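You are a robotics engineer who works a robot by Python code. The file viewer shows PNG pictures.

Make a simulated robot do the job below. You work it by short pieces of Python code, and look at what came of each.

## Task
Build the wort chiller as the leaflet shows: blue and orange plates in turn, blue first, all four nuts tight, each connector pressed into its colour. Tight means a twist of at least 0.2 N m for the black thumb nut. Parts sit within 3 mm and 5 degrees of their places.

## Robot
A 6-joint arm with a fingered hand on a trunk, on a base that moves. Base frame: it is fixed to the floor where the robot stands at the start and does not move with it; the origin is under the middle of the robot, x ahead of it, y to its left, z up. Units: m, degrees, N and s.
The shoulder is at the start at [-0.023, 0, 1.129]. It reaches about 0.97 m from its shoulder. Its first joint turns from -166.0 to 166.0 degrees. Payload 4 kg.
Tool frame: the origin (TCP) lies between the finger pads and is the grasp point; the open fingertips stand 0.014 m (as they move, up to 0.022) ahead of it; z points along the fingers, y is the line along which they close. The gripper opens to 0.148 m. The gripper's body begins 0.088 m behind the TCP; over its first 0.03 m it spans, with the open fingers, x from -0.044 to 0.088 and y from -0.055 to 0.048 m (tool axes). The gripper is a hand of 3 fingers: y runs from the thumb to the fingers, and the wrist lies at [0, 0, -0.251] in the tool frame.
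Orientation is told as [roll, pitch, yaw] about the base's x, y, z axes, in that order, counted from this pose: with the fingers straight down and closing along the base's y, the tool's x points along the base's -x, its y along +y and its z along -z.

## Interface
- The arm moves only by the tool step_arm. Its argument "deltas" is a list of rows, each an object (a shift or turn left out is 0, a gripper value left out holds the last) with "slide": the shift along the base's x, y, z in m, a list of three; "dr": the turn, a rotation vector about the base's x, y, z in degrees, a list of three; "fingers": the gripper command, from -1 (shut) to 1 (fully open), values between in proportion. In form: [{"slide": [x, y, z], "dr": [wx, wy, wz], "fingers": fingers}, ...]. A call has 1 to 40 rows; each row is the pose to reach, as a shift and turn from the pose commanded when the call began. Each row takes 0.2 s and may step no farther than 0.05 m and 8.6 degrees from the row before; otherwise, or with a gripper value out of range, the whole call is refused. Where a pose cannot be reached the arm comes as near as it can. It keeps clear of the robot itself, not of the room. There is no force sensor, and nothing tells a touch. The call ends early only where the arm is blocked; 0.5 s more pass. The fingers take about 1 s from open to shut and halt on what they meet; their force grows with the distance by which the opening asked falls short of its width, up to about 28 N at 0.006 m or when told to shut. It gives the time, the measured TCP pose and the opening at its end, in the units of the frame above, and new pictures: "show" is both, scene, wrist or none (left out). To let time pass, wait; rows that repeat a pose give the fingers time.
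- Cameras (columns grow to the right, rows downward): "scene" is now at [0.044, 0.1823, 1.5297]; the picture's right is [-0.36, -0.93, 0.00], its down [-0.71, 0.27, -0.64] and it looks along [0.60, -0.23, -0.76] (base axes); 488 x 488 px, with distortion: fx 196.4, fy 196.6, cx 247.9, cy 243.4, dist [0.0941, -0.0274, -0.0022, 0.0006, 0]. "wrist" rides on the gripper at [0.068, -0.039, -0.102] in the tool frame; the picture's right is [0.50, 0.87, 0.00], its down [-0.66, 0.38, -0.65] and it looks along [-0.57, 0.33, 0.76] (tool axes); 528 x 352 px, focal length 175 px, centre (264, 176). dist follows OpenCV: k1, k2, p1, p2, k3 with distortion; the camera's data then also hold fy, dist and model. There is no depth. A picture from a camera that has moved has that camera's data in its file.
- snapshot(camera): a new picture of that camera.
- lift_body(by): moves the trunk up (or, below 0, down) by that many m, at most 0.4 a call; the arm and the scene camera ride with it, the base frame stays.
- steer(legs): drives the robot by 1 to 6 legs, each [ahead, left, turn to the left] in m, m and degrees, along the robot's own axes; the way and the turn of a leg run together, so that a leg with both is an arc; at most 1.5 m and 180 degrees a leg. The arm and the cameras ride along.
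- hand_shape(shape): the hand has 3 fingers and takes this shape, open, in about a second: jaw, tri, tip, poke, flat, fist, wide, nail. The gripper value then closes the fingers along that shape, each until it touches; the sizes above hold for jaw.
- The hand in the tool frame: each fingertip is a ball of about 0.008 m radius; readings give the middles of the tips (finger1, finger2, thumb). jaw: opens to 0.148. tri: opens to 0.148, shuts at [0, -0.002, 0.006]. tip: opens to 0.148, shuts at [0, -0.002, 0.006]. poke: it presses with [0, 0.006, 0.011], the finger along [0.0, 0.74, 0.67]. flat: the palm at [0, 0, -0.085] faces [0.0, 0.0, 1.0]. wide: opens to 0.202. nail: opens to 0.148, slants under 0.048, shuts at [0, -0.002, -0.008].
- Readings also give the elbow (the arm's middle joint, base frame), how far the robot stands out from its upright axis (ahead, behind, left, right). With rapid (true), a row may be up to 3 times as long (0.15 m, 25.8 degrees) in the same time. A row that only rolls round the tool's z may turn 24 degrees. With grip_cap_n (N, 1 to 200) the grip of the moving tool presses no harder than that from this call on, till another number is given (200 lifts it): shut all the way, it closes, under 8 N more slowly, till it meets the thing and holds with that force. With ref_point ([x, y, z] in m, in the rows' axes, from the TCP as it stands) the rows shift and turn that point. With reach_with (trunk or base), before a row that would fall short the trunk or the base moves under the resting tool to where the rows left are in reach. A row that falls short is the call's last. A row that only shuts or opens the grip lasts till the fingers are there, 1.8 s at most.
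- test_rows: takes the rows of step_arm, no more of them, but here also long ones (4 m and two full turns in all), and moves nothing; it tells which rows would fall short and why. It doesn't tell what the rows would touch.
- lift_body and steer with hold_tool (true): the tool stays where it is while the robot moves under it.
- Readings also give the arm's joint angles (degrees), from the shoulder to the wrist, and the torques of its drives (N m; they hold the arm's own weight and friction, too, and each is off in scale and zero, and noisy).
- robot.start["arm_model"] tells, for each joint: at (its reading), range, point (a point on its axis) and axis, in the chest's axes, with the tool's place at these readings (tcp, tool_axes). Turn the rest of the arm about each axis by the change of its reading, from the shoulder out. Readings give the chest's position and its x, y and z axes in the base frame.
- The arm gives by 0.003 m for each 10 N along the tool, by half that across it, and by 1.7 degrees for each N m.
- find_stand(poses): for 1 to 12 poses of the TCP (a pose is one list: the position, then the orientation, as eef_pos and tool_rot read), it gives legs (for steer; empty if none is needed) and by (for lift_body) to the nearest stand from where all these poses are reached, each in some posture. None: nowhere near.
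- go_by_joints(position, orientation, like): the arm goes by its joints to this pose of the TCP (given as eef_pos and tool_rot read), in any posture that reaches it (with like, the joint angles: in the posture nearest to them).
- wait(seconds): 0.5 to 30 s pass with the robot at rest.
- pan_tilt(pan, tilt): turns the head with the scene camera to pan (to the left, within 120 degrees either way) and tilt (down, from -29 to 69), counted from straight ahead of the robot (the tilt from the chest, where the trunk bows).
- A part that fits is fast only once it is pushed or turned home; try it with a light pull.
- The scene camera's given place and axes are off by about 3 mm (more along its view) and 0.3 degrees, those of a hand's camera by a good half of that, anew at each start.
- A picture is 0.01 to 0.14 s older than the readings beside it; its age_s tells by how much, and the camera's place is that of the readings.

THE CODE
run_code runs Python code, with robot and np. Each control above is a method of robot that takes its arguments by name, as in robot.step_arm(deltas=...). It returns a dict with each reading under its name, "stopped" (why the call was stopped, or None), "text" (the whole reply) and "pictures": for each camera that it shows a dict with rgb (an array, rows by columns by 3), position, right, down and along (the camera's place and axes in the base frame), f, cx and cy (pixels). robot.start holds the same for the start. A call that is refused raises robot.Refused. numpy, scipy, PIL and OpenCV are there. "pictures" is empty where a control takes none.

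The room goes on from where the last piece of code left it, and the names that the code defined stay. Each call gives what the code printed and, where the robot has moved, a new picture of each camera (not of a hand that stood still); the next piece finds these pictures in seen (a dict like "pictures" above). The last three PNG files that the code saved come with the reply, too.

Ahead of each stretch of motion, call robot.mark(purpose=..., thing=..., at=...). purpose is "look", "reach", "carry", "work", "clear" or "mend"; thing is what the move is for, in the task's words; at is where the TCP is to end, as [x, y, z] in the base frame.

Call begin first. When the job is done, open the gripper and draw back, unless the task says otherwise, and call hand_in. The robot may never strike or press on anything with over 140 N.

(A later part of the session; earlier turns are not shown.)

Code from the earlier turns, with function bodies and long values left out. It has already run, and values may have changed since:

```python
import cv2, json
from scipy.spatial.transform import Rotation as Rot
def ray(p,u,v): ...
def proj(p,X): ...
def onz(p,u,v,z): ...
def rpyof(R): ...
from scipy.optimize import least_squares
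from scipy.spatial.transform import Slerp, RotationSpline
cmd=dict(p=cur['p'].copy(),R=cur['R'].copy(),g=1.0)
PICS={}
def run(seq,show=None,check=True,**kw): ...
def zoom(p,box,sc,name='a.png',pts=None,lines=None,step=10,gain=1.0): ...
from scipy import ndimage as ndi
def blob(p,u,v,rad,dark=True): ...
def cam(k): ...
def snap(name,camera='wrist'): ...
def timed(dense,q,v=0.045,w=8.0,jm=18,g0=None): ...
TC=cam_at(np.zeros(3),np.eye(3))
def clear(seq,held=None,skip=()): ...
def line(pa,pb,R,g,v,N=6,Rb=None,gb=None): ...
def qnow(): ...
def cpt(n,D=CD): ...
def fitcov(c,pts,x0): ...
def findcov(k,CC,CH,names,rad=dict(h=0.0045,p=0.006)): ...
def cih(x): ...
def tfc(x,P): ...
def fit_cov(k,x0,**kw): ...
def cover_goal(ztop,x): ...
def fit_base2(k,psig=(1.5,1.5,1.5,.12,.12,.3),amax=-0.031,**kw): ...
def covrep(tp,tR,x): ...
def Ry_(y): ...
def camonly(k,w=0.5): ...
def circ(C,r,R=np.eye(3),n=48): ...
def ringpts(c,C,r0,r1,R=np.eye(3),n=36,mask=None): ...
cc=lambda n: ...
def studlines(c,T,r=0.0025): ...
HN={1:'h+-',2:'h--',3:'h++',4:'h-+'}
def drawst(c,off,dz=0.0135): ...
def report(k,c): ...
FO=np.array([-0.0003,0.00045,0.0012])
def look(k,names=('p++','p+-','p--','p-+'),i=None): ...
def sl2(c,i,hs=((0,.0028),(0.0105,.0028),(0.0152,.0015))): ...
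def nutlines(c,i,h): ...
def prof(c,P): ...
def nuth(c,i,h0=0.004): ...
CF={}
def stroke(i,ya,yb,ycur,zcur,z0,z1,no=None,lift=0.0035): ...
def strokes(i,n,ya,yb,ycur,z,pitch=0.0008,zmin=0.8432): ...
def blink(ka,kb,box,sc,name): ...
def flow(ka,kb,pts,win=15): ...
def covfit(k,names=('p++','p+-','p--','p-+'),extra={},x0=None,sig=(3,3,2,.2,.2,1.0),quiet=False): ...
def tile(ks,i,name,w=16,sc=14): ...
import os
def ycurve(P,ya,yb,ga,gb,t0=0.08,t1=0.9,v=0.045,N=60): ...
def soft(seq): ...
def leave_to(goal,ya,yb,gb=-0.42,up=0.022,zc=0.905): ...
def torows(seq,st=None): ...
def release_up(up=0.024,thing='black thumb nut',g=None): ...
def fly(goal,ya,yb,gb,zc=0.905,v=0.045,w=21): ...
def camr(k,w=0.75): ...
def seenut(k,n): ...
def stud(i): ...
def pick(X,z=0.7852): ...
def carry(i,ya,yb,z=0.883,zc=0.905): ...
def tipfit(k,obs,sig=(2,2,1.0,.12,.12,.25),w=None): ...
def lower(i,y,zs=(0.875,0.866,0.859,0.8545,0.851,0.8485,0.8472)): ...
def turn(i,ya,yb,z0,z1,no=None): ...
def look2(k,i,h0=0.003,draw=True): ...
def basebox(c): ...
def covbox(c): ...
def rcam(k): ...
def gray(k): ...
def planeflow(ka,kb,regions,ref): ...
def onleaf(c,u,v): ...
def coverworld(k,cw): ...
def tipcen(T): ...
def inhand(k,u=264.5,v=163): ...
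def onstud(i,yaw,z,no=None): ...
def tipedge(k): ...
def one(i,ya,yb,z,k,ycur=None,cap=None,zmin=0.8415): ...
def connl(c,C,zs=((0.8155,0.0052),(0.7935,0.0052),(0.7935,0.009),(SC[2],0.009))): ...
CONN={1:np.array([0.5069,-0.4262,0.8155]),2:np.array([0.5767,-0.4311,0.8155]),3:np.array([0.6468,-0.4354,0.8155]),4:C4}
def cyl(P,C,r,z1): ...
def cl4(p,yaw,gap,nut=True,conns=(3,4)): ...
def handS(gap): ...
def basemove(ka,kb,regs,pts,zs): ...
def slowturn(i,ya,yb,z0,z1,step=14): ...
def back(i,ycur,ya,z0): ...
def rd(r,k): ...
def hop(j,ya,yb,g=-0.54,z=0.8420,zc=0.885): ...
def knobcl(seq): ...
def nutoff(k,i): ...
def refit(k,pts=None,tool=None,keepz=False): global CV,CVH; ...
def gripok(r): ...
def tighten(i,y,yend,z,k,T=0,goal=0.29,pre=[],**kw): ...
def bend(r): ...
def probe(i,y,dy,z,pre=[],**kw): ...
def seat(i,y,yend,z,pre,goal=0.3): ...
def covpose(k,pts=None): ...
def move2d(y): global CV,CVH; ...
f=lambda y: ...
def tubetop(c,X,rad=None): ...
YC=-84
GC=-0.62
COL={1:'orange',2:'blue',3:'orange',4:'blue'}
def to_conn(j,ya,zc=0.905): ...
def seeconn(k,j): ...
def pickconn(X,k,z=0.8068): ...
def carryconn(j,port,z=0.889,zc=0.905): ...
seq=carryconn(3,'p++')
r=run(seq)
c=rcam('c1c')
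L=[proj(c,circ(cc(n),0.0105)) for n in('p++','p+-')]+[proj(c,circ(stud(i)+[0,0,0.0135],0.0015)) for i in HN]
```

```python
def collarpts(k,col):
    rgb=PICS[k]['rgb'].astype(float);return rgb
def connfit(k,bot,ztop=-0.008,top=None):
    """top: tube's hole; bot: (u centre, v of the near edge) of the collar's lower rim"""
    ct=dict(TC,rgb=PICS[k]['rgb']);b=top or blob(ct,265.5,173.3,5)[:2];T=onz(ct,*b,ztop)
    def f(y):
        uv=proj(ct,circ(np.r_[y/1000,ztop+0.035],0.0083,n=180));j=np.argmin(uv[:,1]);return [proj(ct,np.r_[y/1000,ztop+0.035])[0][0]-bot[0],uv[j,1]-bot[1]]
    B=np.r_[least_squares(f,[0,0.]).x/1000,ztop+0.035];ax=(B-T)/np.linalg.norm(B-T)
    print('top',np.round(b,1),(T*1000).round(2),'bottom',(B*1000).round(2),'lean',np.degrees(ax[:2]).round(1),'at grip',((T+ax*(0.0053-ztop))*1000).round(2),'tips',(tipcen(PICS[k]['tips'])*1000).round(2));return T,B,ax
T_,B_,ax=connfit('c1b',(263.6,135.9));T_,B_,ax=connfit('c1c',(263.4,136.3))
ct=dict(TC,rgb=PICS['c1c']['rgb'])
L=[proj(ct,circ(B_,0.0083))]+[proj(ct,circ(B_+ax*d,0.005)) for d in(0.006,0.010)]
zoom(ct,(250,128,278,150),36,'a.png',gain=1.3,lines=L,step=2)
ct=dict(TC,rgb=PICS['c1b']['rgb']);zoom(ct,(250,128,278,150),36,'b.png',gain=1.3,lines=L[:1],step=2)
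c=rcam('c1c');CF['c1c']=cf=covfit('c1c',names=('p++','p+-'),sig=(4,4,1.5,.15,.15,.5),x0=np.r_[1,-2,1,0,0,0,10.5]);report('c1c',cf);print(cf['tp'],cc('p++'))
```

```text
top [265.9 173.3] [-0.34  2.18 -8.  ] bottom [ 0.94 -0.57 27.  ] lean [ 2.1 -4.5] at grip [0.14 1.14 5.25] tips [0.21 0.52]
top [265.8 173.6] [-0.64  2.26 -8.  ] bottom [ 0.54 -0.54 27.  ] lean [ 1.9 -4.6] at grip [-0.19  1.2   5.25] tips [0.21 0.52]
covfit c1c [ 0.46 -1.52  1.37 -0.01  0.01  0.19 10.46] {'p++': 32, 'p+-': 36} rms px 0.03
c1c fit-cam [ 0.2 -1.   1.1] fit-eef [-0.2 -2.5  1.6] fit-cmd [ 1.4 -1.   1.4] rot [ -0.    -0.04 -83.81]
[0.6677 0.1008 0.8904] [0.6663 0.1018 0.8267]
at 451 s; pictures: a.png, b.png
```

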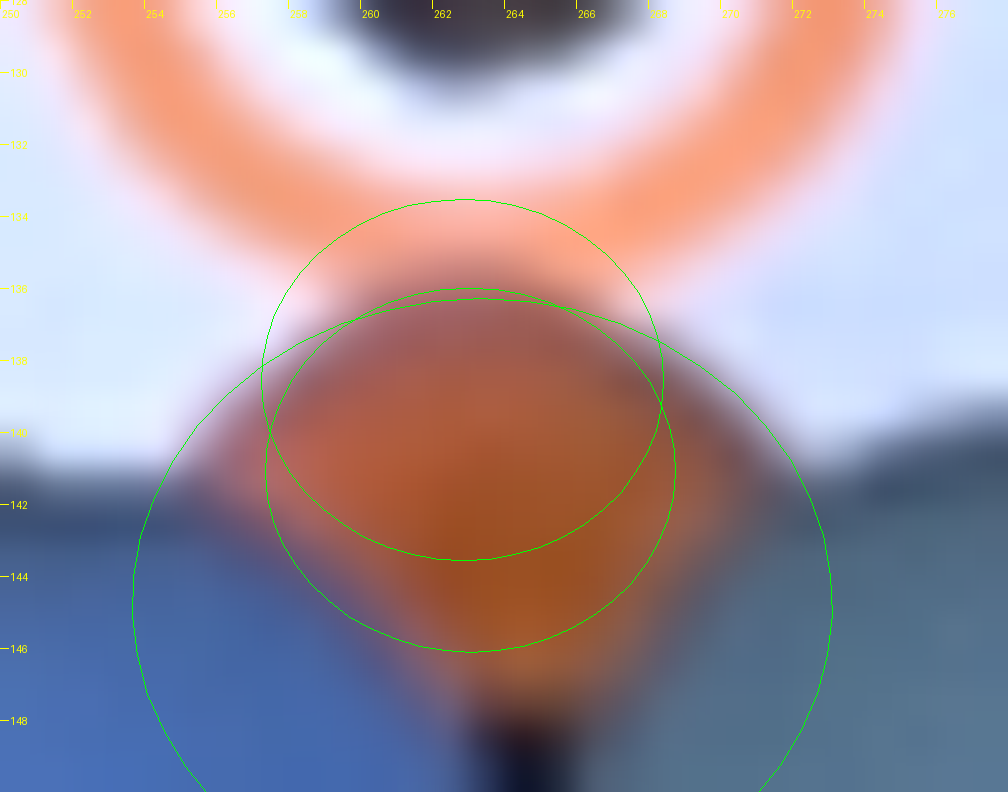

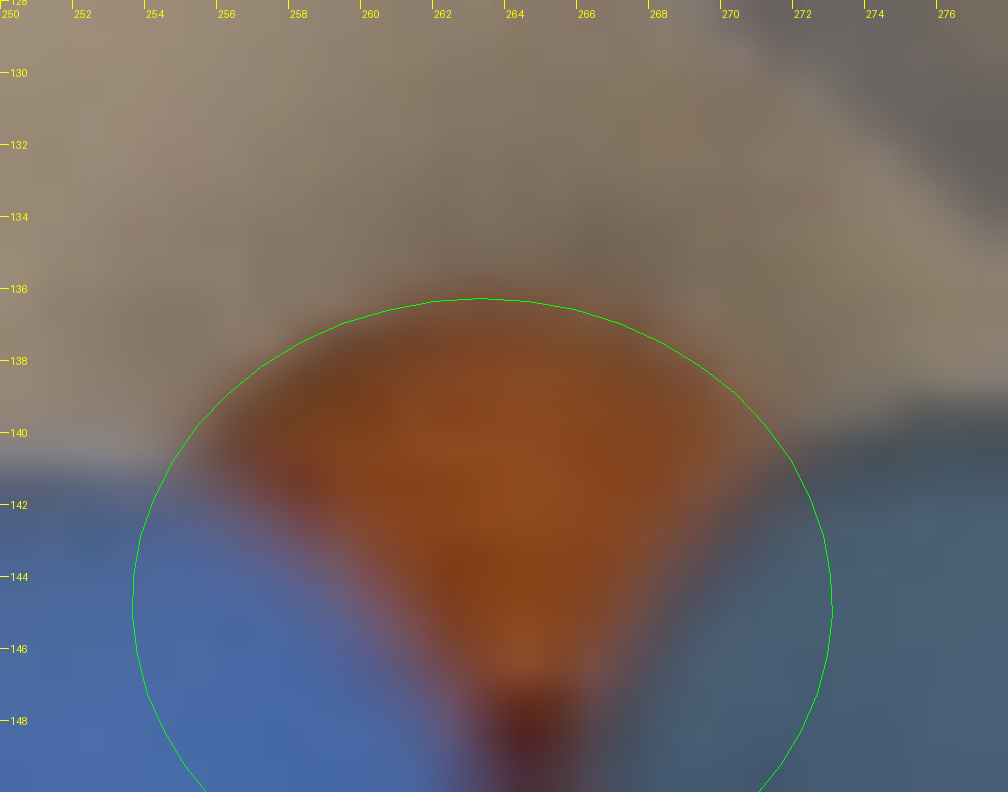

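```python
def connfit(k,bot,ztop=-0.008,top=None,rc=0.0089):
    ct=dict(TC,rgb=PICS[k]['rgb']);b=top or blob(ct,265.0,173.3,5)[:2];T=onz(ct,*b,ztop)
    def f(y):
        uv=proj(ct,circ(np.r_[y/1000,ztop+0.035],rc,n=180));j=np.argmin(uv[:,1]);return [proj(ct,np.r_[y/1000,ztop+0.035])[0][0]-bot[0],uv[j,1]-bot[1]]
    B=np.r_[least_squares(f,[0,0.]).x/1000,ztop+0.035];ax=(B-T)/np.linalg.norm(B-T)
    print('top',np.round(b,1),(T*1000).round(2),'bottom',(B*1000).round(2),'lean',np.degrees(ax[:2]).round(1),'at grip',((T+ax*(0.0053-ztop))*1000).round(2),'tips',(tipcen(PICS[k]['tips'])*1000).round(2));return T,B,ax
T_,B_,ax=connfit('c1c',(263.4,136.5))
def upright(ax,frac=1.0):
    R=Ry_(YC);a=R@ax;w=np.cross(a,[0,0,-1.]);return Rot.from_rotvec(w*frac).as_matrix()@R
def atport(port,h,RC,B,d):
    """pose with the collar's underside h over the port"""
    return cc(port)+d+[0,0,h]-RC@B,RC
RC=upright(ax);DP=np.array([-0.00055,0.0018,0]);print(rpyof(RC).round(1))
p0,R0_=cmd['p'].copy(),cmd['R'];pg,_=atport('p++',0.0125,RC,B_,DP);sl=Slerp([0,1],Rot.from_matrix([R0_,RC]))
seq=[(np.r_[(p0+(pg-p0)*min(1,1.6*t))[:2],(p0+(pg-p0)*t)[2]],sl(min(1,1.6*t)).as_matrix(),-1.0) for t in(0.3,0.62,0.88,1)]
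r=run(seq);print(r['fingertips'],r['joint torques'])
def lookport(k,port,B,ax,names=('p++','p+-','p--','p-+'),x0=None):
    snap(k);cf=CF[k]=covfit(k,names=names,sig=(4,4,1.5,.15,.15,.5),x0=x0);report(k,cf)
    S=cf['tp']+cf['tR']@(B+ax*0.008);Bw=cf['tp']+cf['tR']@B
    print('spigot tip - port',((S-cc(port))*1000).round(2),'collar - port',((Bw-cc(port))*1000).round(2))
    zoom(cf,(234,112,294,182),12,'a.png',gain=1.2,lines=[proj(cf,circ(cc(n),r_)) for n in names for r_ in(0.0053,0.0105)]);return S-cc(port),Bw-cc(port)
e,eb=lookport('c1d','p++',B_,ax,names=('p++','p+-'),x0=np.r_[0.5,-1.5,1,0,0,0,10.5])
```

```text
top [265.8 173.6] [-0.64  2.26 -8.  ] bottom [-0.14 -0.15 27.  ] lean [ 0.8 -3.9] at grip [-0.45  1.34  5.27] tips [0.21 0.52]
[  3.9  -0.8 -84. ]
t=452.5 p=[0.6647, 0.1027, 0.8659] rot=[3.8, -1.0, -83.9] gap=0.005 q=[-35.3, 49.6, 0.0, 74.2, -9.1, 47.3, 29.6] stopped=None err mm [ 0.7 -1.3 -0.2] deg 0.26
[[0.009, 0.0049, 0.0051], [-0.0089, 0.0042, 0.0061], [0.0006, -0.0093, 0.0048]] [-2.4, -23.58, -0.59, -5.78, 0.06, -0.05, -0.05]
covfit c1d [-0.3  -1.73  0.6  -0.01  0.    0.18 10.45] {'p++': 21, 'p+-': 36} rms px 0.04
c1d fit-cam [-1.4 -1.3 -0.1] fit-eef [-0.1 -1.3  1.1] fit-cmd [ 0.6 -2.6  0.9] rot [  3.84  -0.91 -83.81]
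spigot tip - port [ 0.01 -0.81  5.35] collar - port [ 0.02 -0.8  13.35]
at 453 s; pictures: scene, wrist, a.png
```

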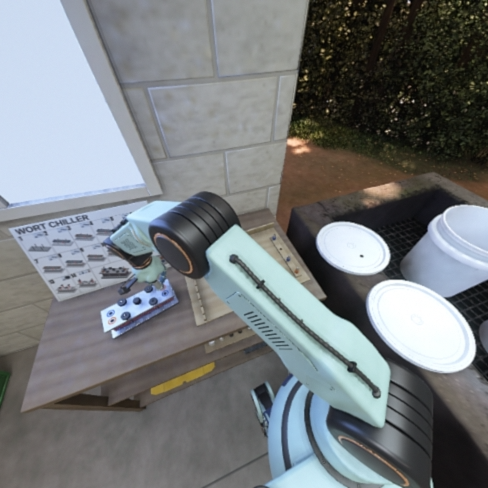

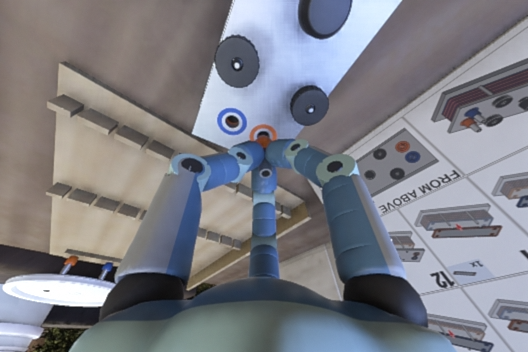

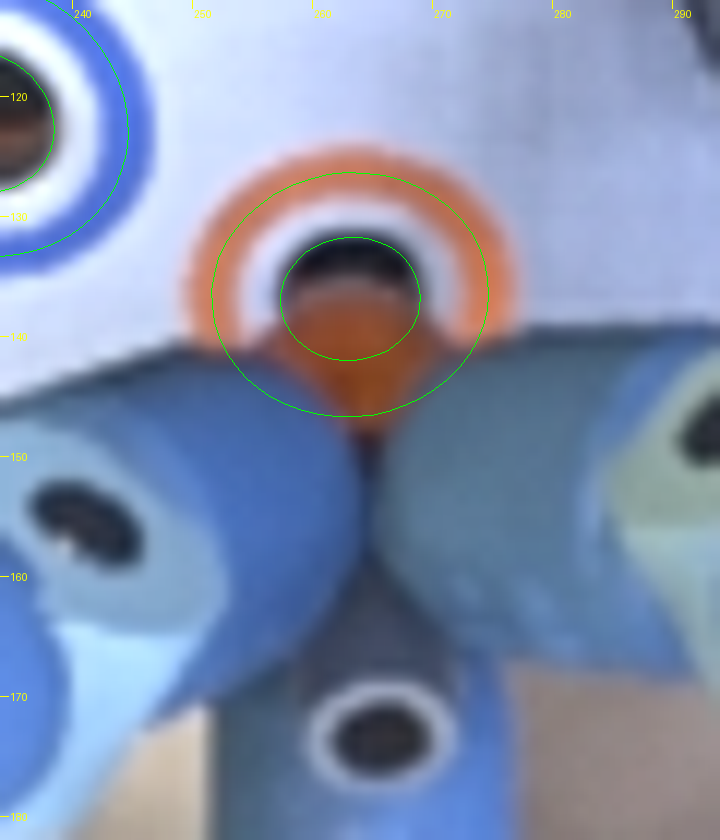

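```python
DP=DP-np.r_[e[:2]*0.85,0]+[0,0,0.0125-eb[2]]
seq=[(*atport('p++',h,RC,B_,DP),-1.0) for h in(0.0105,0.008,0.005,0.002,-0.001)]
r=run(seq);print(r['fingertips'],r['joint torques'])
e,eb=lookport('c1e','p++',B_,ax,names=('p++','p+-'),x0=np.r_[0,-1.7,0.6,0,0,0,10.5]);print(blob(CF['c1e'],265,173.3,5))
```

```text
t=454.0 p=[0.6655, 0.1041, 0.8542] rot=[4.1, -1.1, -83.8] gap=0.0056 q=[-35.4, 50.7, 0.0, 74.1, -9.4, 46.2, 30.0] stopped=None err mm [ 1.5 -0.5  2.4] deg 0.4
[[0.0078, 0.0052, 0.0044], [-0.0089, 0.0042, 0.0061], [0.0006, -0.0093, 0.0048]] [-3.49, -17.27, -0.63, -3.05, 0.56, 0.11, -0.05]
covfit c1e [ 0.21 -1.34  2.4  -0.   -0.    0.04 10.45] {'p++': 7, 'p+-': 36} rms px 0.06
c1e fit-cam [ 0.6 -0.6  0.3] fit-eef [-0.7 -1.5  2.2] fit-cmd [ 0.8 -2.   4.7] rot [  4.03  -0.96 -83.93]
spigot tip - port [ 0.28  0.4  -5.19] collar - port [0.27 0.42 2.81]
(np.float64(265.96), np.float64(174.01), np.float64(31.2))
at 454 s; pictures: scene, wrist, a.png
```

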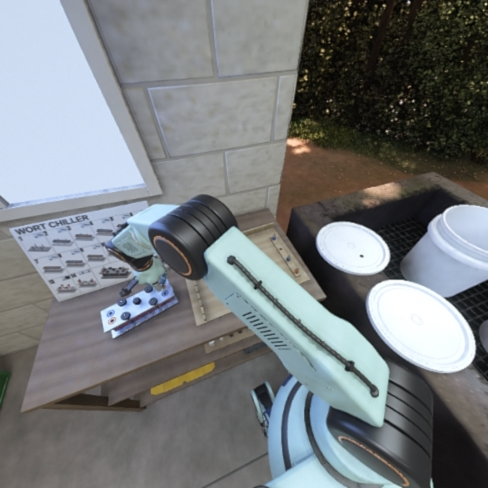

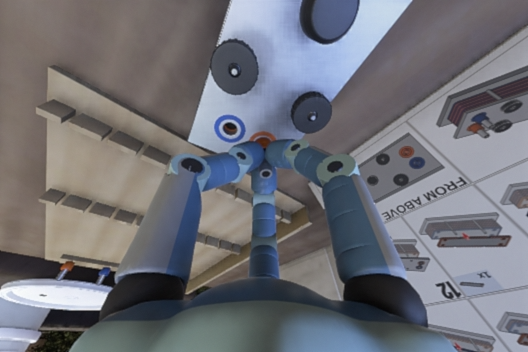

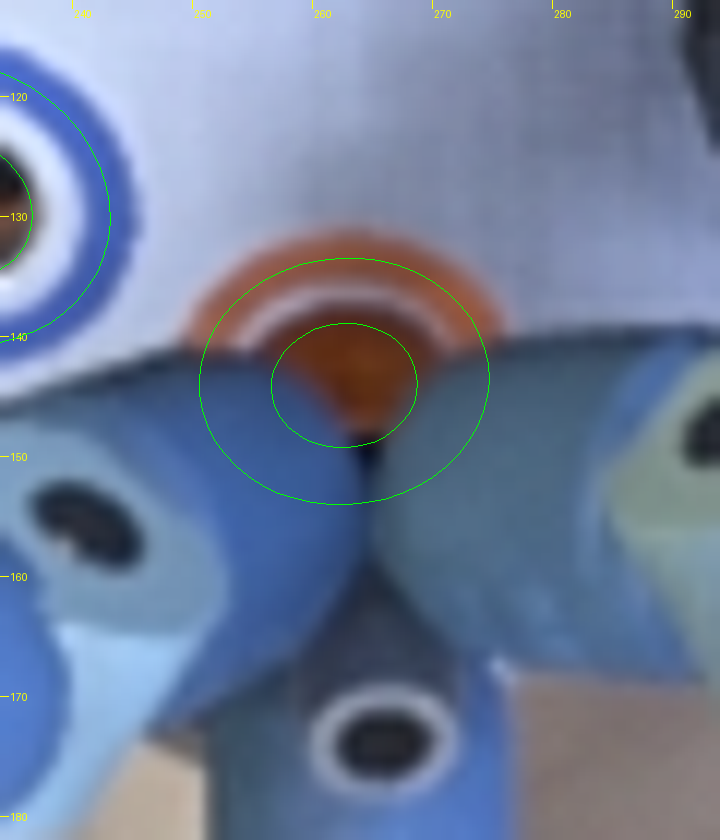

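```python
robot.mark(purpose='work',thing='orange connector',at=[float(x) for x in atport('p++',0,RC,B_,DP)[0]])
seq=[(*atport('p++',h,RC,B_,DP),-1.0) for h in(-0.003,-0.005,-0.0065)]
r=run(seq);print(r['fingertips'],r['joint torques'])
e,eb=lookport('c1f','p++',B_,ax,names=('p++','p+-'),x0=np.r_[0,-1.5,3,0,0,0,10.5]);print(blob(CF['c1f'],265.5,174,5))
```

```text
t=454.7 p=[0.6649, 0.1043, 0.8519] rot=[4.3, -0.9, -84.0] gap=0.006 q=[-35.4, 50.9, 0.0, 74.1, -9.4, 45.9, 30.0] stopped=None err mm [ 0.9 -0.3  5.6] deg 0.37
[[0.0078, 0.0052, 0.0044], [-0.0089, 0.0042, 0.0061], [0.0006, -0.0093, 0.0048]] [-3.35, -14.6, -0.65, -1.33, 0.58, 0.16, -0.03]
covfit c1f [ 0.29 -2.28  2.88 -0.01 -0.    0.02 10.42] {'p+-': 34} rms px 0.05
c1f fit-cam [ 0.1 -1.6 -0.6] fit-eef [-0.1 -2.4  1.8] fit-cmd [ 0.9 -2.8  7.4] rot [  4.15  -0.89 -84.01]
spigot tip - port [ 0.42 -0.31 -7.91] collar - port [ 0.39 -0.31  0.09]
(np.float64(265.86), np.float64(174.54), np.float64(33.4))
at 455 s; pictures: scene, wrist, a.png
```

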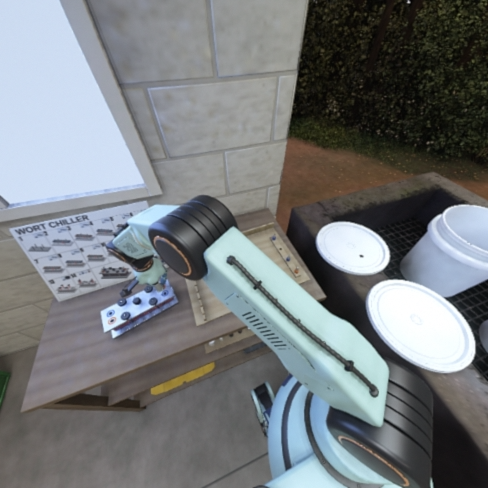

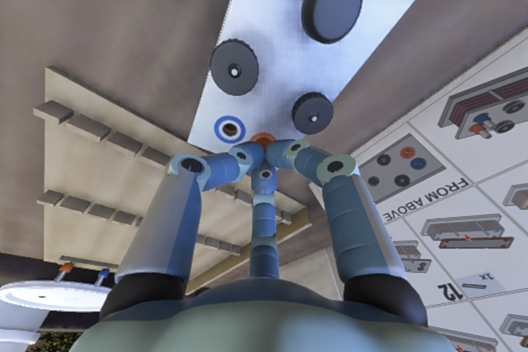

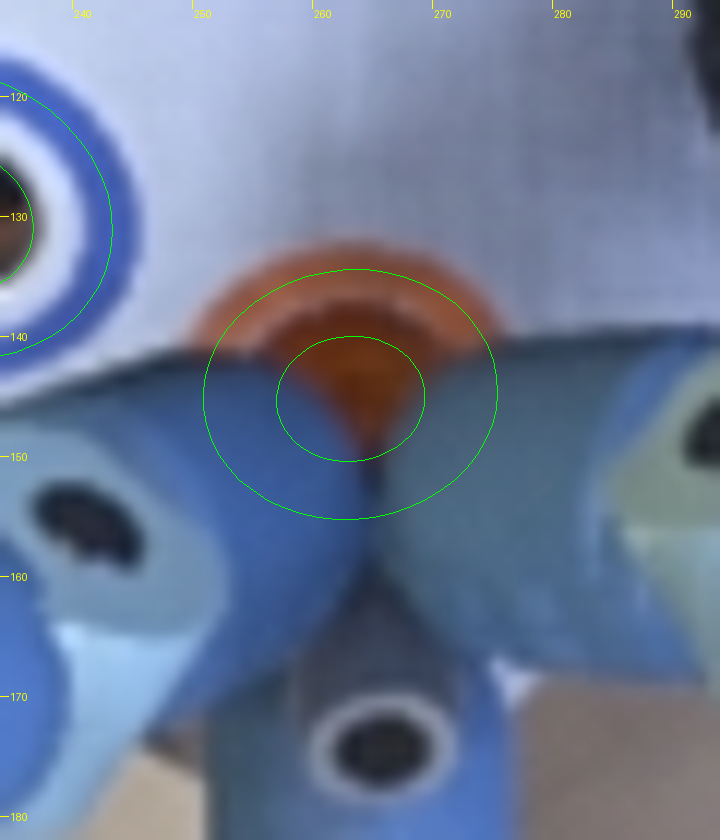

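```python
seq=[(*atport('p++',h,RC,B_,DP),-1.0) for h in(-0.009,-0.0115)]
r=run(seq);print(r['fingertips'],r['joint torques'])
e,eb=lookport('c1g','p++',B_,ax,names=('p++','p+-'),x0=np.r_[0,-2,4,0,0,0,10.5]);print(blob(CF['c1g'],265.5,174.5,5))
print(flow('c1f','c1g',[(230,130),(234,71),(312,116),(265.5,174),(330,20),(100,130),(263,133)],9))
print(flow('c1e','c1f',[(230,130),(234,71),(312,116),(265.5,174),(330,20),(100,130),(263,133)],9))
blink('c1f','c1g',(234,122,294,152),14,'b.png')
```

```text
t=455.3 p=[0.665, 0.1043, 0.8514] rot=[4.4, -0.8, -84.0] gap=0.0065 q=[-35.3, 51.1, 0.0, 74.0, -9.5, 45.8, 30.0] stopped=None err mm [ 1.  -0.3 10.1] deg 0.46
[[0.0078, 0.0052, 0.0044], [-0.0089, 0.0046, 0.006], [-0.0011, -0.008, 0.0057]] [-2.12, -8.11, -0.69, 0.69, 0.48, -0.4, -0.06]
covfit c1g [ 0.09 -2.18  4.87 -0.01 -0.    0.01 10.4 ] {'p+-': 33} rms px 0.05
c1g fit-cam [-0.5 -1.3  0.6] fit-eef [-0.1 -2.4  1.9] fit-cmd [ 0.9 -2.8 12. ] rot [  4.2   -0.83 -84.02]
spigot tip - port [ 0.5  -0.27 -8.3 ] collar - port [ 0.46 -0.27 -0.3 ]
(np.float64(265.93), np.float64(174.97), np.float64(33.1))
[[-0.23  0.12]
 [-0.24  0.16]
 [-0.02  0.24]
 [ 0.09  0.51]
 [ 2.1  -9.9 ]
 [-0.87  0.6 ]
 [-0.41  0.2 ]]
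[[ 0.    1.12]
 [ 0.14  0.39]
 [ 1.1   0.99]
 [-0.11  0.56]
 [ 2.37 -6.57]
 [-1.99  1.13]
 [-1.3   0.16]]
at 455 s; pictures: scene, wrist, a.png, b.png
```

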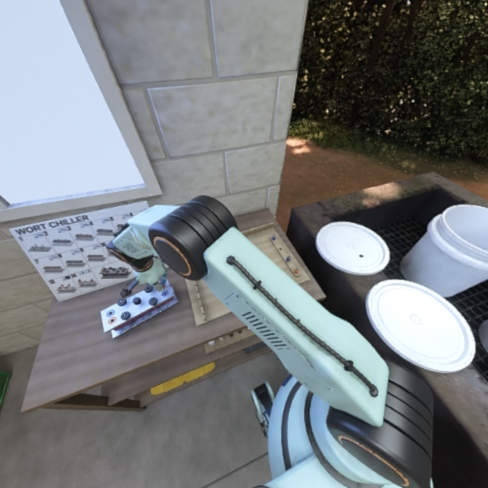

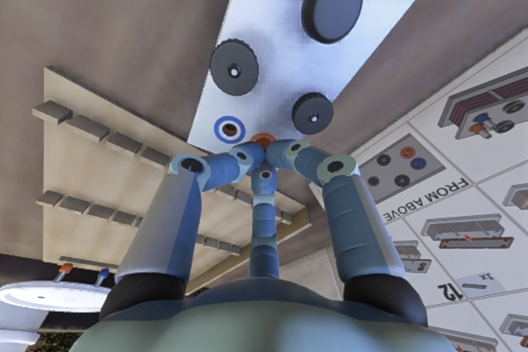

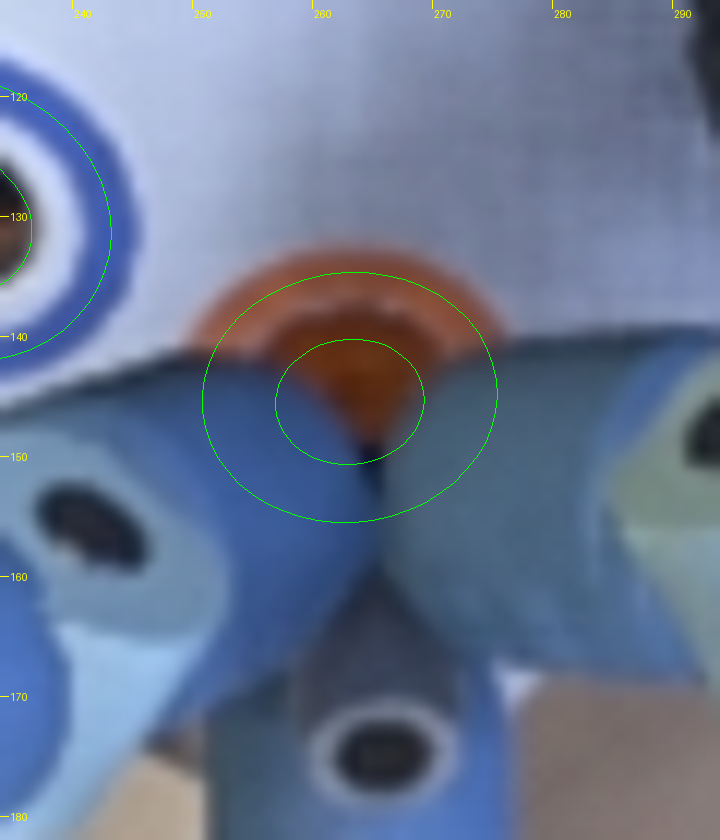

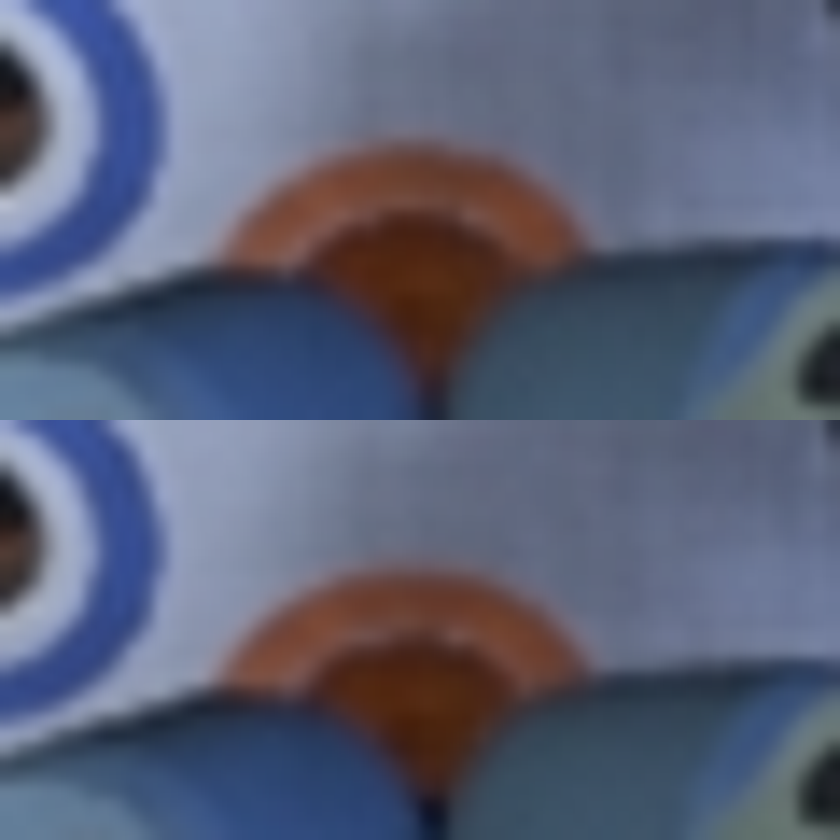

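```python
seq=[(*atport('p++',h,RC,B_,DP),-1.0) for h in(-0.006,-0.001,0.002)]
r=run(seq);print(r['fingertips'],r['joint torques'])
e,eb=lookport('c1h','p++',B_,ax,names=('p++','p+-'),x0=np.r_[0,-2,1,0,0,0,10.5]);print(blob(CF['c1h'],265.5,174.5,5))
blink('c1g','c1h',(234,122,294,152),14,'b.png')
```

```text
t=456.1 p=[0.665, 0.1043, 0.8519] rot=[3.8, -1.0, -83.9] gap=0.0064 q=[-35.3, 50.8, 0.0, 74.0, -9.3, 46.3, 29.8] stopped=None err mm [ 1.  -0.3 -2.9] deg 0.26
[[0.0088, 0.0044, 0.0043], [-0.0089, 0.0046, 0.006], [-0.0011, -0.008, 0.0057]] [-2.7, -23.59, -0.68, -5.88, 0.22, -0.06, -0.14]
covfit c1h [ 0.21 -1.85  1.11 -0.01  0.01  0.01 10.45] {'p+-': 35} rms px 0.05
c1h fit-cam [ 0.3 -1.   1.3] fit-eef [-0.3 -2.1  2.5] fit-cmd [ 0.7 -2.4 -0.4] rot [  3.84  -0.95 -83.97]
spigot tip - port [ 0.09 -0.04 -7.29] collar - port [ 0.1  -0.02  0.71]
(np.float64(265.71), np.float64(174.71), np.float64(34.4))
at 456 s; pictures: scene, wrist, a.png, b.png
```

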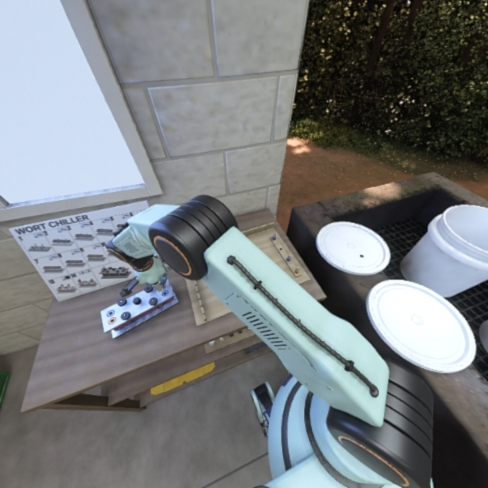

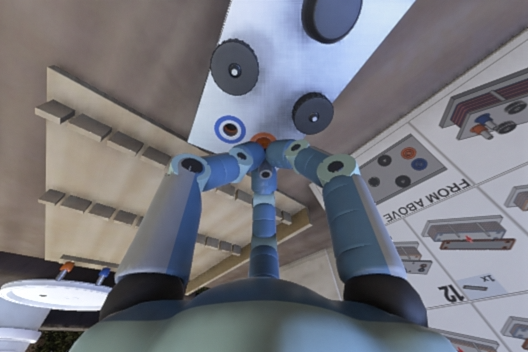

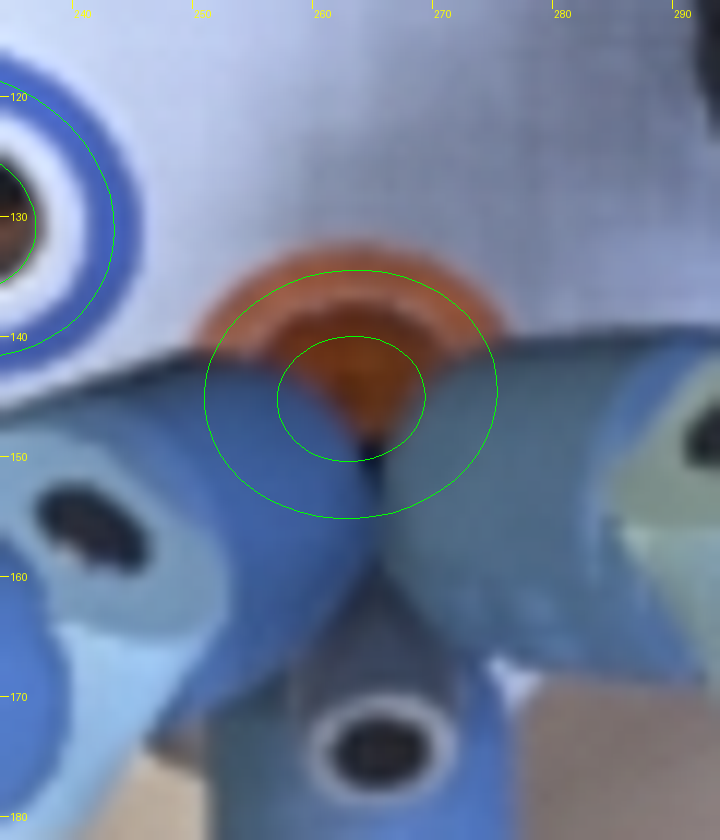

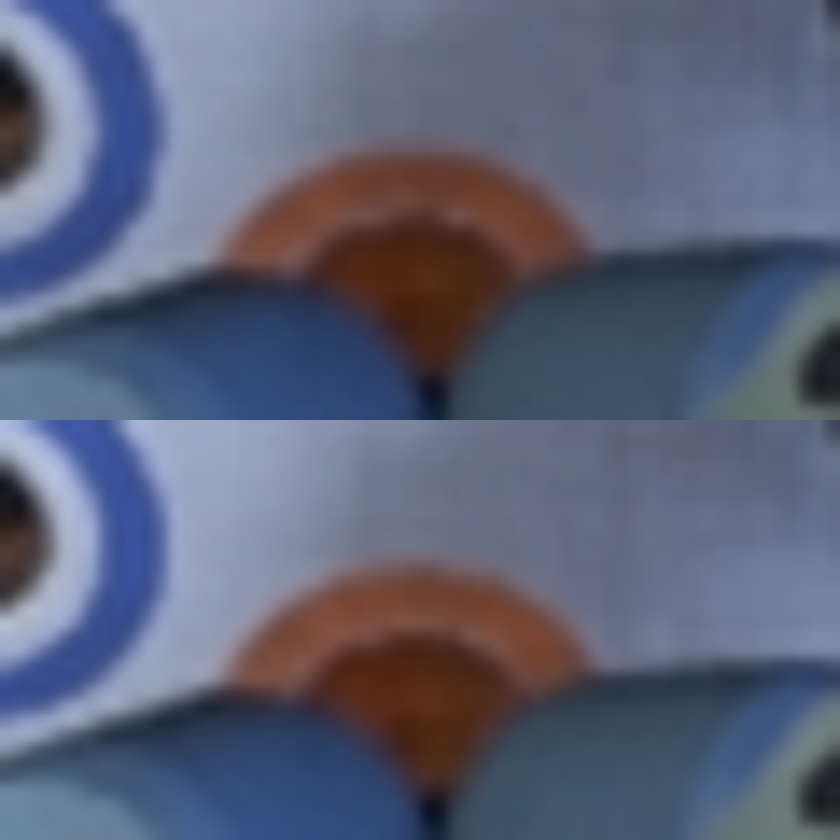

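```python
def letgo(j,k,up=0.034):
    p0=cmd['p'].copy();R=cmd['R'];robot.mark(purpose='clear',thing=COL[j]+' connector',at=[float(x) for x in p0+[0,0,up]])
    sl=Slerp([0,1],Rot.from_matrix([R,Ry_(YC)]))
    r=run([(p0,R,-0.68)]+[(p0+[0,0,up*t],sl(t).as_matrix(),-0.68) for t in(0.25,0.65,1)],check=False);snap(k);return r
r=letgo(3,'c1i');cf=CF['c1i']=covfit('c1i',names=('p++','p+-'),sig=(4,4,1.5,.15,.15,.5),x0=np.r_[0,-2,1,0,0,0,10.5]);report('c1i',cf)
def seatl(c,port,h=0):return [proj(c,circ(cc(port)+[0,0,h+z],r_)) for z,r_ in((0,0.0085),(0.013,0.0085),(0.035,0.0045))]
zoom(cf,(239,110,289,165),16,'a.png',gain=1.2,lines=seatl(cf,'p++'),step=5);zoom(cf,(239,110,289,165),16,'b.png',gain=1.2,step=5)
def tubeh(c,port):
    b=tubetop(c,cc(port)+[0,0,0.035]);o,d=ray(c,*b[:2]);C=cc(port);t=((C-o)[:2]@d[:2])/(d[:2]@d[:2]);return ((o+t*d-C)*1000).round(2)
print(tubeh(cf,'p++'))
```

```text
t=458.0 p=[0.6653, 0.1025, 0.8883] rot=[-0.2, 0.3, -83.9] gap=0.0229 q=[-34.5, 49.7, 0.0, 69.5, -4.9, 54.9, 25.8] stopped=None err mm [ 1.3 -2.1 -0.5] deg 0.37
covfit c1i [ 0.04  0.48  0.58 -0.01  0.02  3.37 10.42] {'p++': 5, 'p+-': 36} rms px 0.04
c1i fit-cam [-0.1  0.1  0.8] fit-eef [-0.5  1.8  0.7] fit-cmd [ 0.8 -0.4  0.2] rot [ -0.16   0.14 -80.6 ]
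[ 0.66  0.54 34.54]
at 458 s; pictures: scene, wrist, a.png, b.png
```

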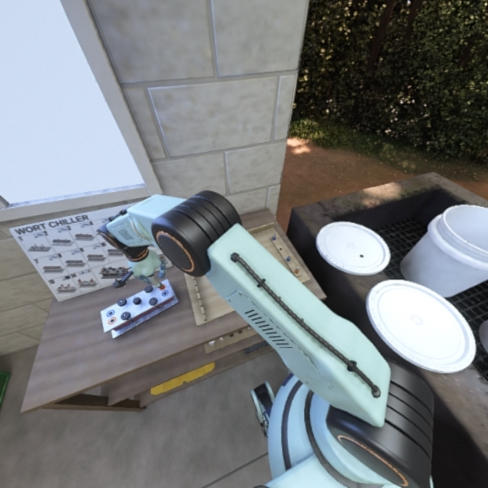

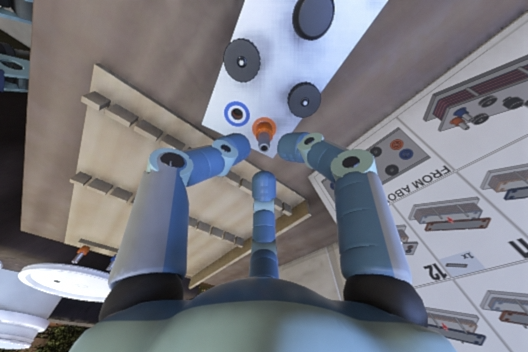

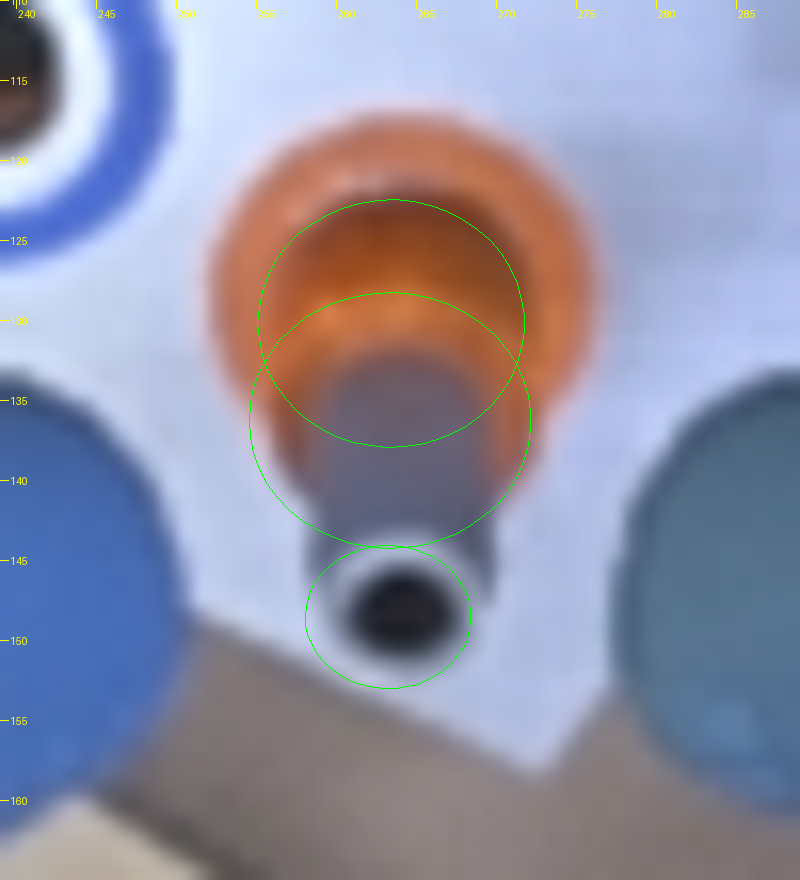

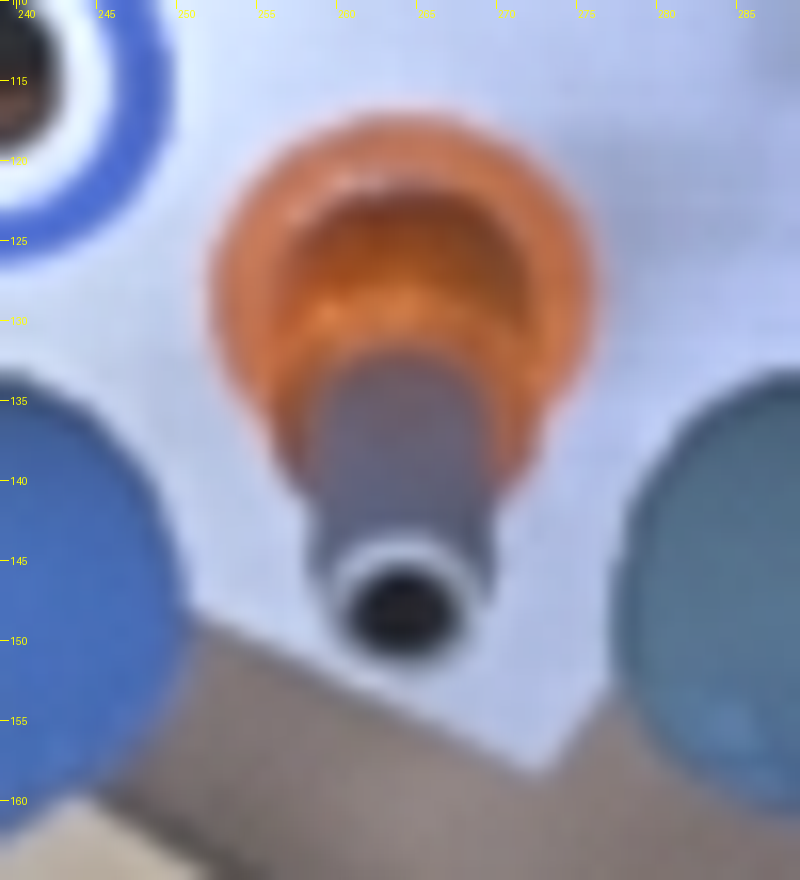

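```python
c=rcam('c1i');ex={}
for i,uv in((1,(241.7,63.5)),(3,(305.7,102))):
    b=blob(c,*uv,3.2,dark=False);ex[i]=(stud(i)+[0,0,0.0135],np.array(b[:2]));print(b)
cf=CF['c1i']=covfit('c1i',names=('p+-',),sig=(4,4,1.5,.12,.12,.15),x0=np.r_[0,-2,1,0,0,0,10.5]);report('c1i',cf)
print(tubeh(cf,'p++'),{i:(proj(cf,X)[0]-uv).round(1) for i,(X,uv) in ex.items()})
L=seatl(cf,'p++')+[proj(cf,circ(cc(n),0.0124)) for n in('p++','p+-')]+[proj(cf,circ(cc('p+-'),0.0087))]
zoom(cf,(220,98,284,160),15,'a.png',gain=1.2,lines=L,step=5)
# the same connector in its holder, from nearly the same viewpoint
ca=camr('c1a');b=tubetop(ca,CONN[3]);b2=tubetop(cf,cc('p++')+[0,0,0.035])
for c_,b_,nm in((ca,b,'holder'),(cf,b2,'port')):
    vs=np.arange(b_[1]-34,b_[1]-10,0.5);P=np.c_[np.full(len(vs),b_[0]),vs];rgb=c_['rgb'].astype(float)
    print(nm,b_,[(round(float(v-b_[1]),1),int(ndi.map_coordinates(rgb[...,0],[[v-.5],[b_[0]-.5]],order=1)[0]),int(ndi.map_coordinates(rgb[...,2],[[v-.5],[b_[0]-.5]],order=1)[0])) for v in vs[::2]])
```

```text
(np.float64(241.42), np.float64(62.77), np.float64(17.3))
(np.float64(305.32), np.float64(103.11), np.float64(14.2))
covfit c1i [ 0.29 -1.11  0.86 -0.    0.    0.   10.45] {'p+-': 36} rms px 0.03
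c1i fit-cam [ 0.1 -1.5  1.1] fit-eef [-0.3  0.2  1. ] fit-cmd [ 1.  -2.   0.5] rot [ -0.14   0.15 -83.96]
[-0.03 -0.02 37.14] {1: array([ 1.1, -1.4]), 3: array([ 1.1, -1.2])}
holder (np.float64(264.62), np.float64(146.12), np.float64(29.1)) [(-34.0, 144, 112), (-33.0, 141, 109), (-32.0, 138, 106), (-31.0, 135, 104), (-30.0, 131, 101), (-29.0, 128, 98), (-28.0, 127, 92), (-27.0, 115, 69), (-26.0, 111, 47), (-25.0, 121, 38), (-24.0, 132, 35), (-23.0, 141, 33), (-22.0, 151, 35), (-21.0, 158, 37), (-20.0, 165, 46), (-19.0, 166, 54), (-18.0, 159, 61), (-17.0, 145, 68), (-16.0, 131, 75), (-15.0, 123, 81), (-14.0, 123, 87), (-13.0, 122, 89), (-12.0, 121, 89), (-11.0, 121, 91)]
port (np.float64(264.23), np.float64(148.37), np.float64(28.1)) [(-34.0, 164, 207), (-33.0, 170, 206), (-32.0, 179, 192), (-31.0, 161, 131), (-30.0, 155, 87), (-29.0, 157, 77), (-28.0, 156, 86), (-27.0, 135, 83), (-26.0, 105, 54), (-25.0, 99, 34), (-24.0, 108, 29), (-23.0, 117, 27), (-22.0, 129, 29), (-21.0, 142, 34), (-20.0, 162, 49), (-19.0, 169, 58), (-18.0, 158, 61), (-17.0, 135, 65), (-16.0, 106, 69), (-15.0, 93, 79), (-14.0, 90, 85), (-13.0, 88, 88), (-12.0, 86, 90), (-11.0, 84, 94)]
at 458 s; pictures: a.png
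```

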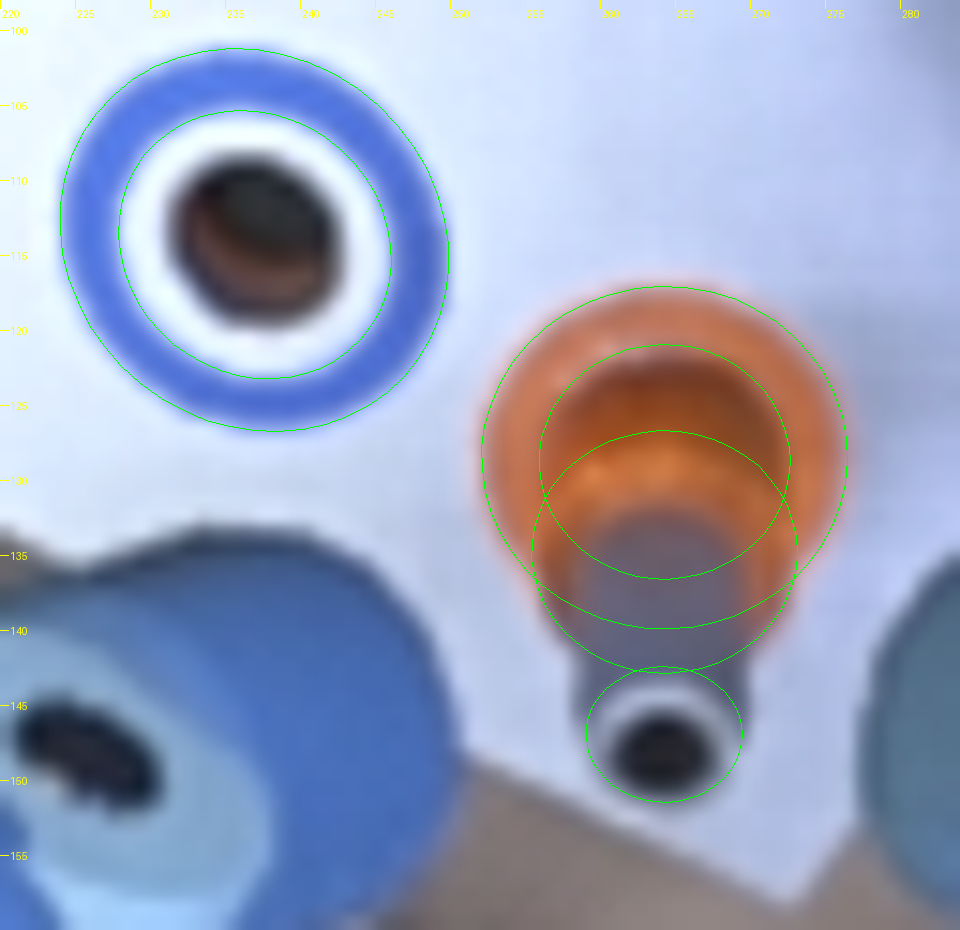

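```python
def hullmask(c,circs,box,K=6):
    m=np.zeros(((box[3]-box[1])*K,(box[2]-box[0])*K),np.uint8);P=np.vstack([proj(c,circ(C,r_,n=60)) for C,r_ in circs])
    h=cv2.convexHull(((P-[box[0],box[1]])*K*16-8).astype(np.int32));cv2.fillConvexPoly(m,h,255,cv2.LINE_AA,4);return m/255.
def fitcollar(k,j,name,c=None):
    c=c or camr(k);b=tubetop(c,CONN[j]);T=onz(c,*b[:2],0.815)
    P=np.vstack([proj(c,circ(T-[0,0,z],0.011)) for z in(0.018,0.04)]);box=(max(0,int(P[:,0].min())-2),max(0,int(P[:,1].min())-2),int(P[:,0].max())+3,int(P[:,1].max())+3)
    rgb=c['rgb'][box[1]:box[3],box[0]:box[2]].astype(float)
    sat=((rgb[...,2]-rgb[...,0]) if COL[j]=='blue' else (rgb[...,0]-rgb[...,2]))/(rgb.sum(2)+30)
    def model(y):
        r_,z1,z2,rt,lx,ly=y[:6];A=lambda z:T+np.array([lx*z/35e3,ly*z/35e3,-z/1000])
        m=hullmask(c,[(A(z1),r_/1000),(A(z2),r_/1000)],box)*(1-hullmask(c,[(A(0),rt/1000),(A(z1),rt/1000)],box))
        m=cv2.resize(m,sat.shape[::-1],interpolation=cv2.INTER_AREA);return ndi.gaussian_filter(m,0.8)
    def f(y):
        m=model(y);A=np.c_[m.ravel(),np.ones(m.size)];w=np.linalg.lstsq(A,sat.ravel(),rcond=None)[0];return np.r_[(A@w-sat.ravel())*10,y[4:6]*0.5]
    s=least_squares(f,[8.3,22,35.5,5,0.01,0.01],diff_step=None,x_scale=1,jac=lambda y:np.array([(f(y+d*0.15)-f(y-d*0.15))/0.3 for d in np.eye(6)]).T,max_nfev=25);y=s.x
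    print(k,j,'r,z1,z2,rt,lean',y.round(2));A=lambda z:T+np.array([y[4]*z/35e3,y[5]*z/35e3,-z/1000])
    u,v=int(b[0]),int(b[1]);bx=(max(0,min(box[0],u-14)),max(0,min(box[1],v-14)),max(box[2],u+14),max(box[3],v+14))
    zoom(c,bx,12,name,gain=1.4,lines=[proj(c,circ(A(y[1]),y[0]/1000)),proj(c,circ(A(y[2]),y[0]/1000)),proj(c,circ(T,0.0045))])
fitcollar('n4b',3,'a.png');fitcollar('c1b',2,'b.png');fitcollar('n4a',3,'c.png');fitcollar('c1a',2,'t.png');fitcollar('k2',1,'t.png',cam('k2'));fitcollar('c1a',3,'t.png');os.remove('t.png')
```

```text
n4b 3 r,z1,z2,rt,lean [ 8.2  21.54 36.86  4.96 -0.53 -0.37]
c1b 2 r,z1,z2,rt,lean [ 8.19 23.93 43.29  5.57 -1.16 -2.48]
n4a 3 r,z1,z2,rt,lean [ 8.15 21.04 36.76  5.39 -0.55 -0.27]
c1a 2 r,z1,z2,rt,lean [ 7.84 19.6  35.52  5.67  0.    0.14]
k2 1 r,z1,z2,rt,lean [ 7.63 18.24 33.61  5.91  1.3  -0.45]
c1a 3 r,z1,z2,rt,lean [ 7.73 19.55 35.05  5.55 -0.7   0.4 ]
at 458 s; pictures: a.png, b.png, c.png
```

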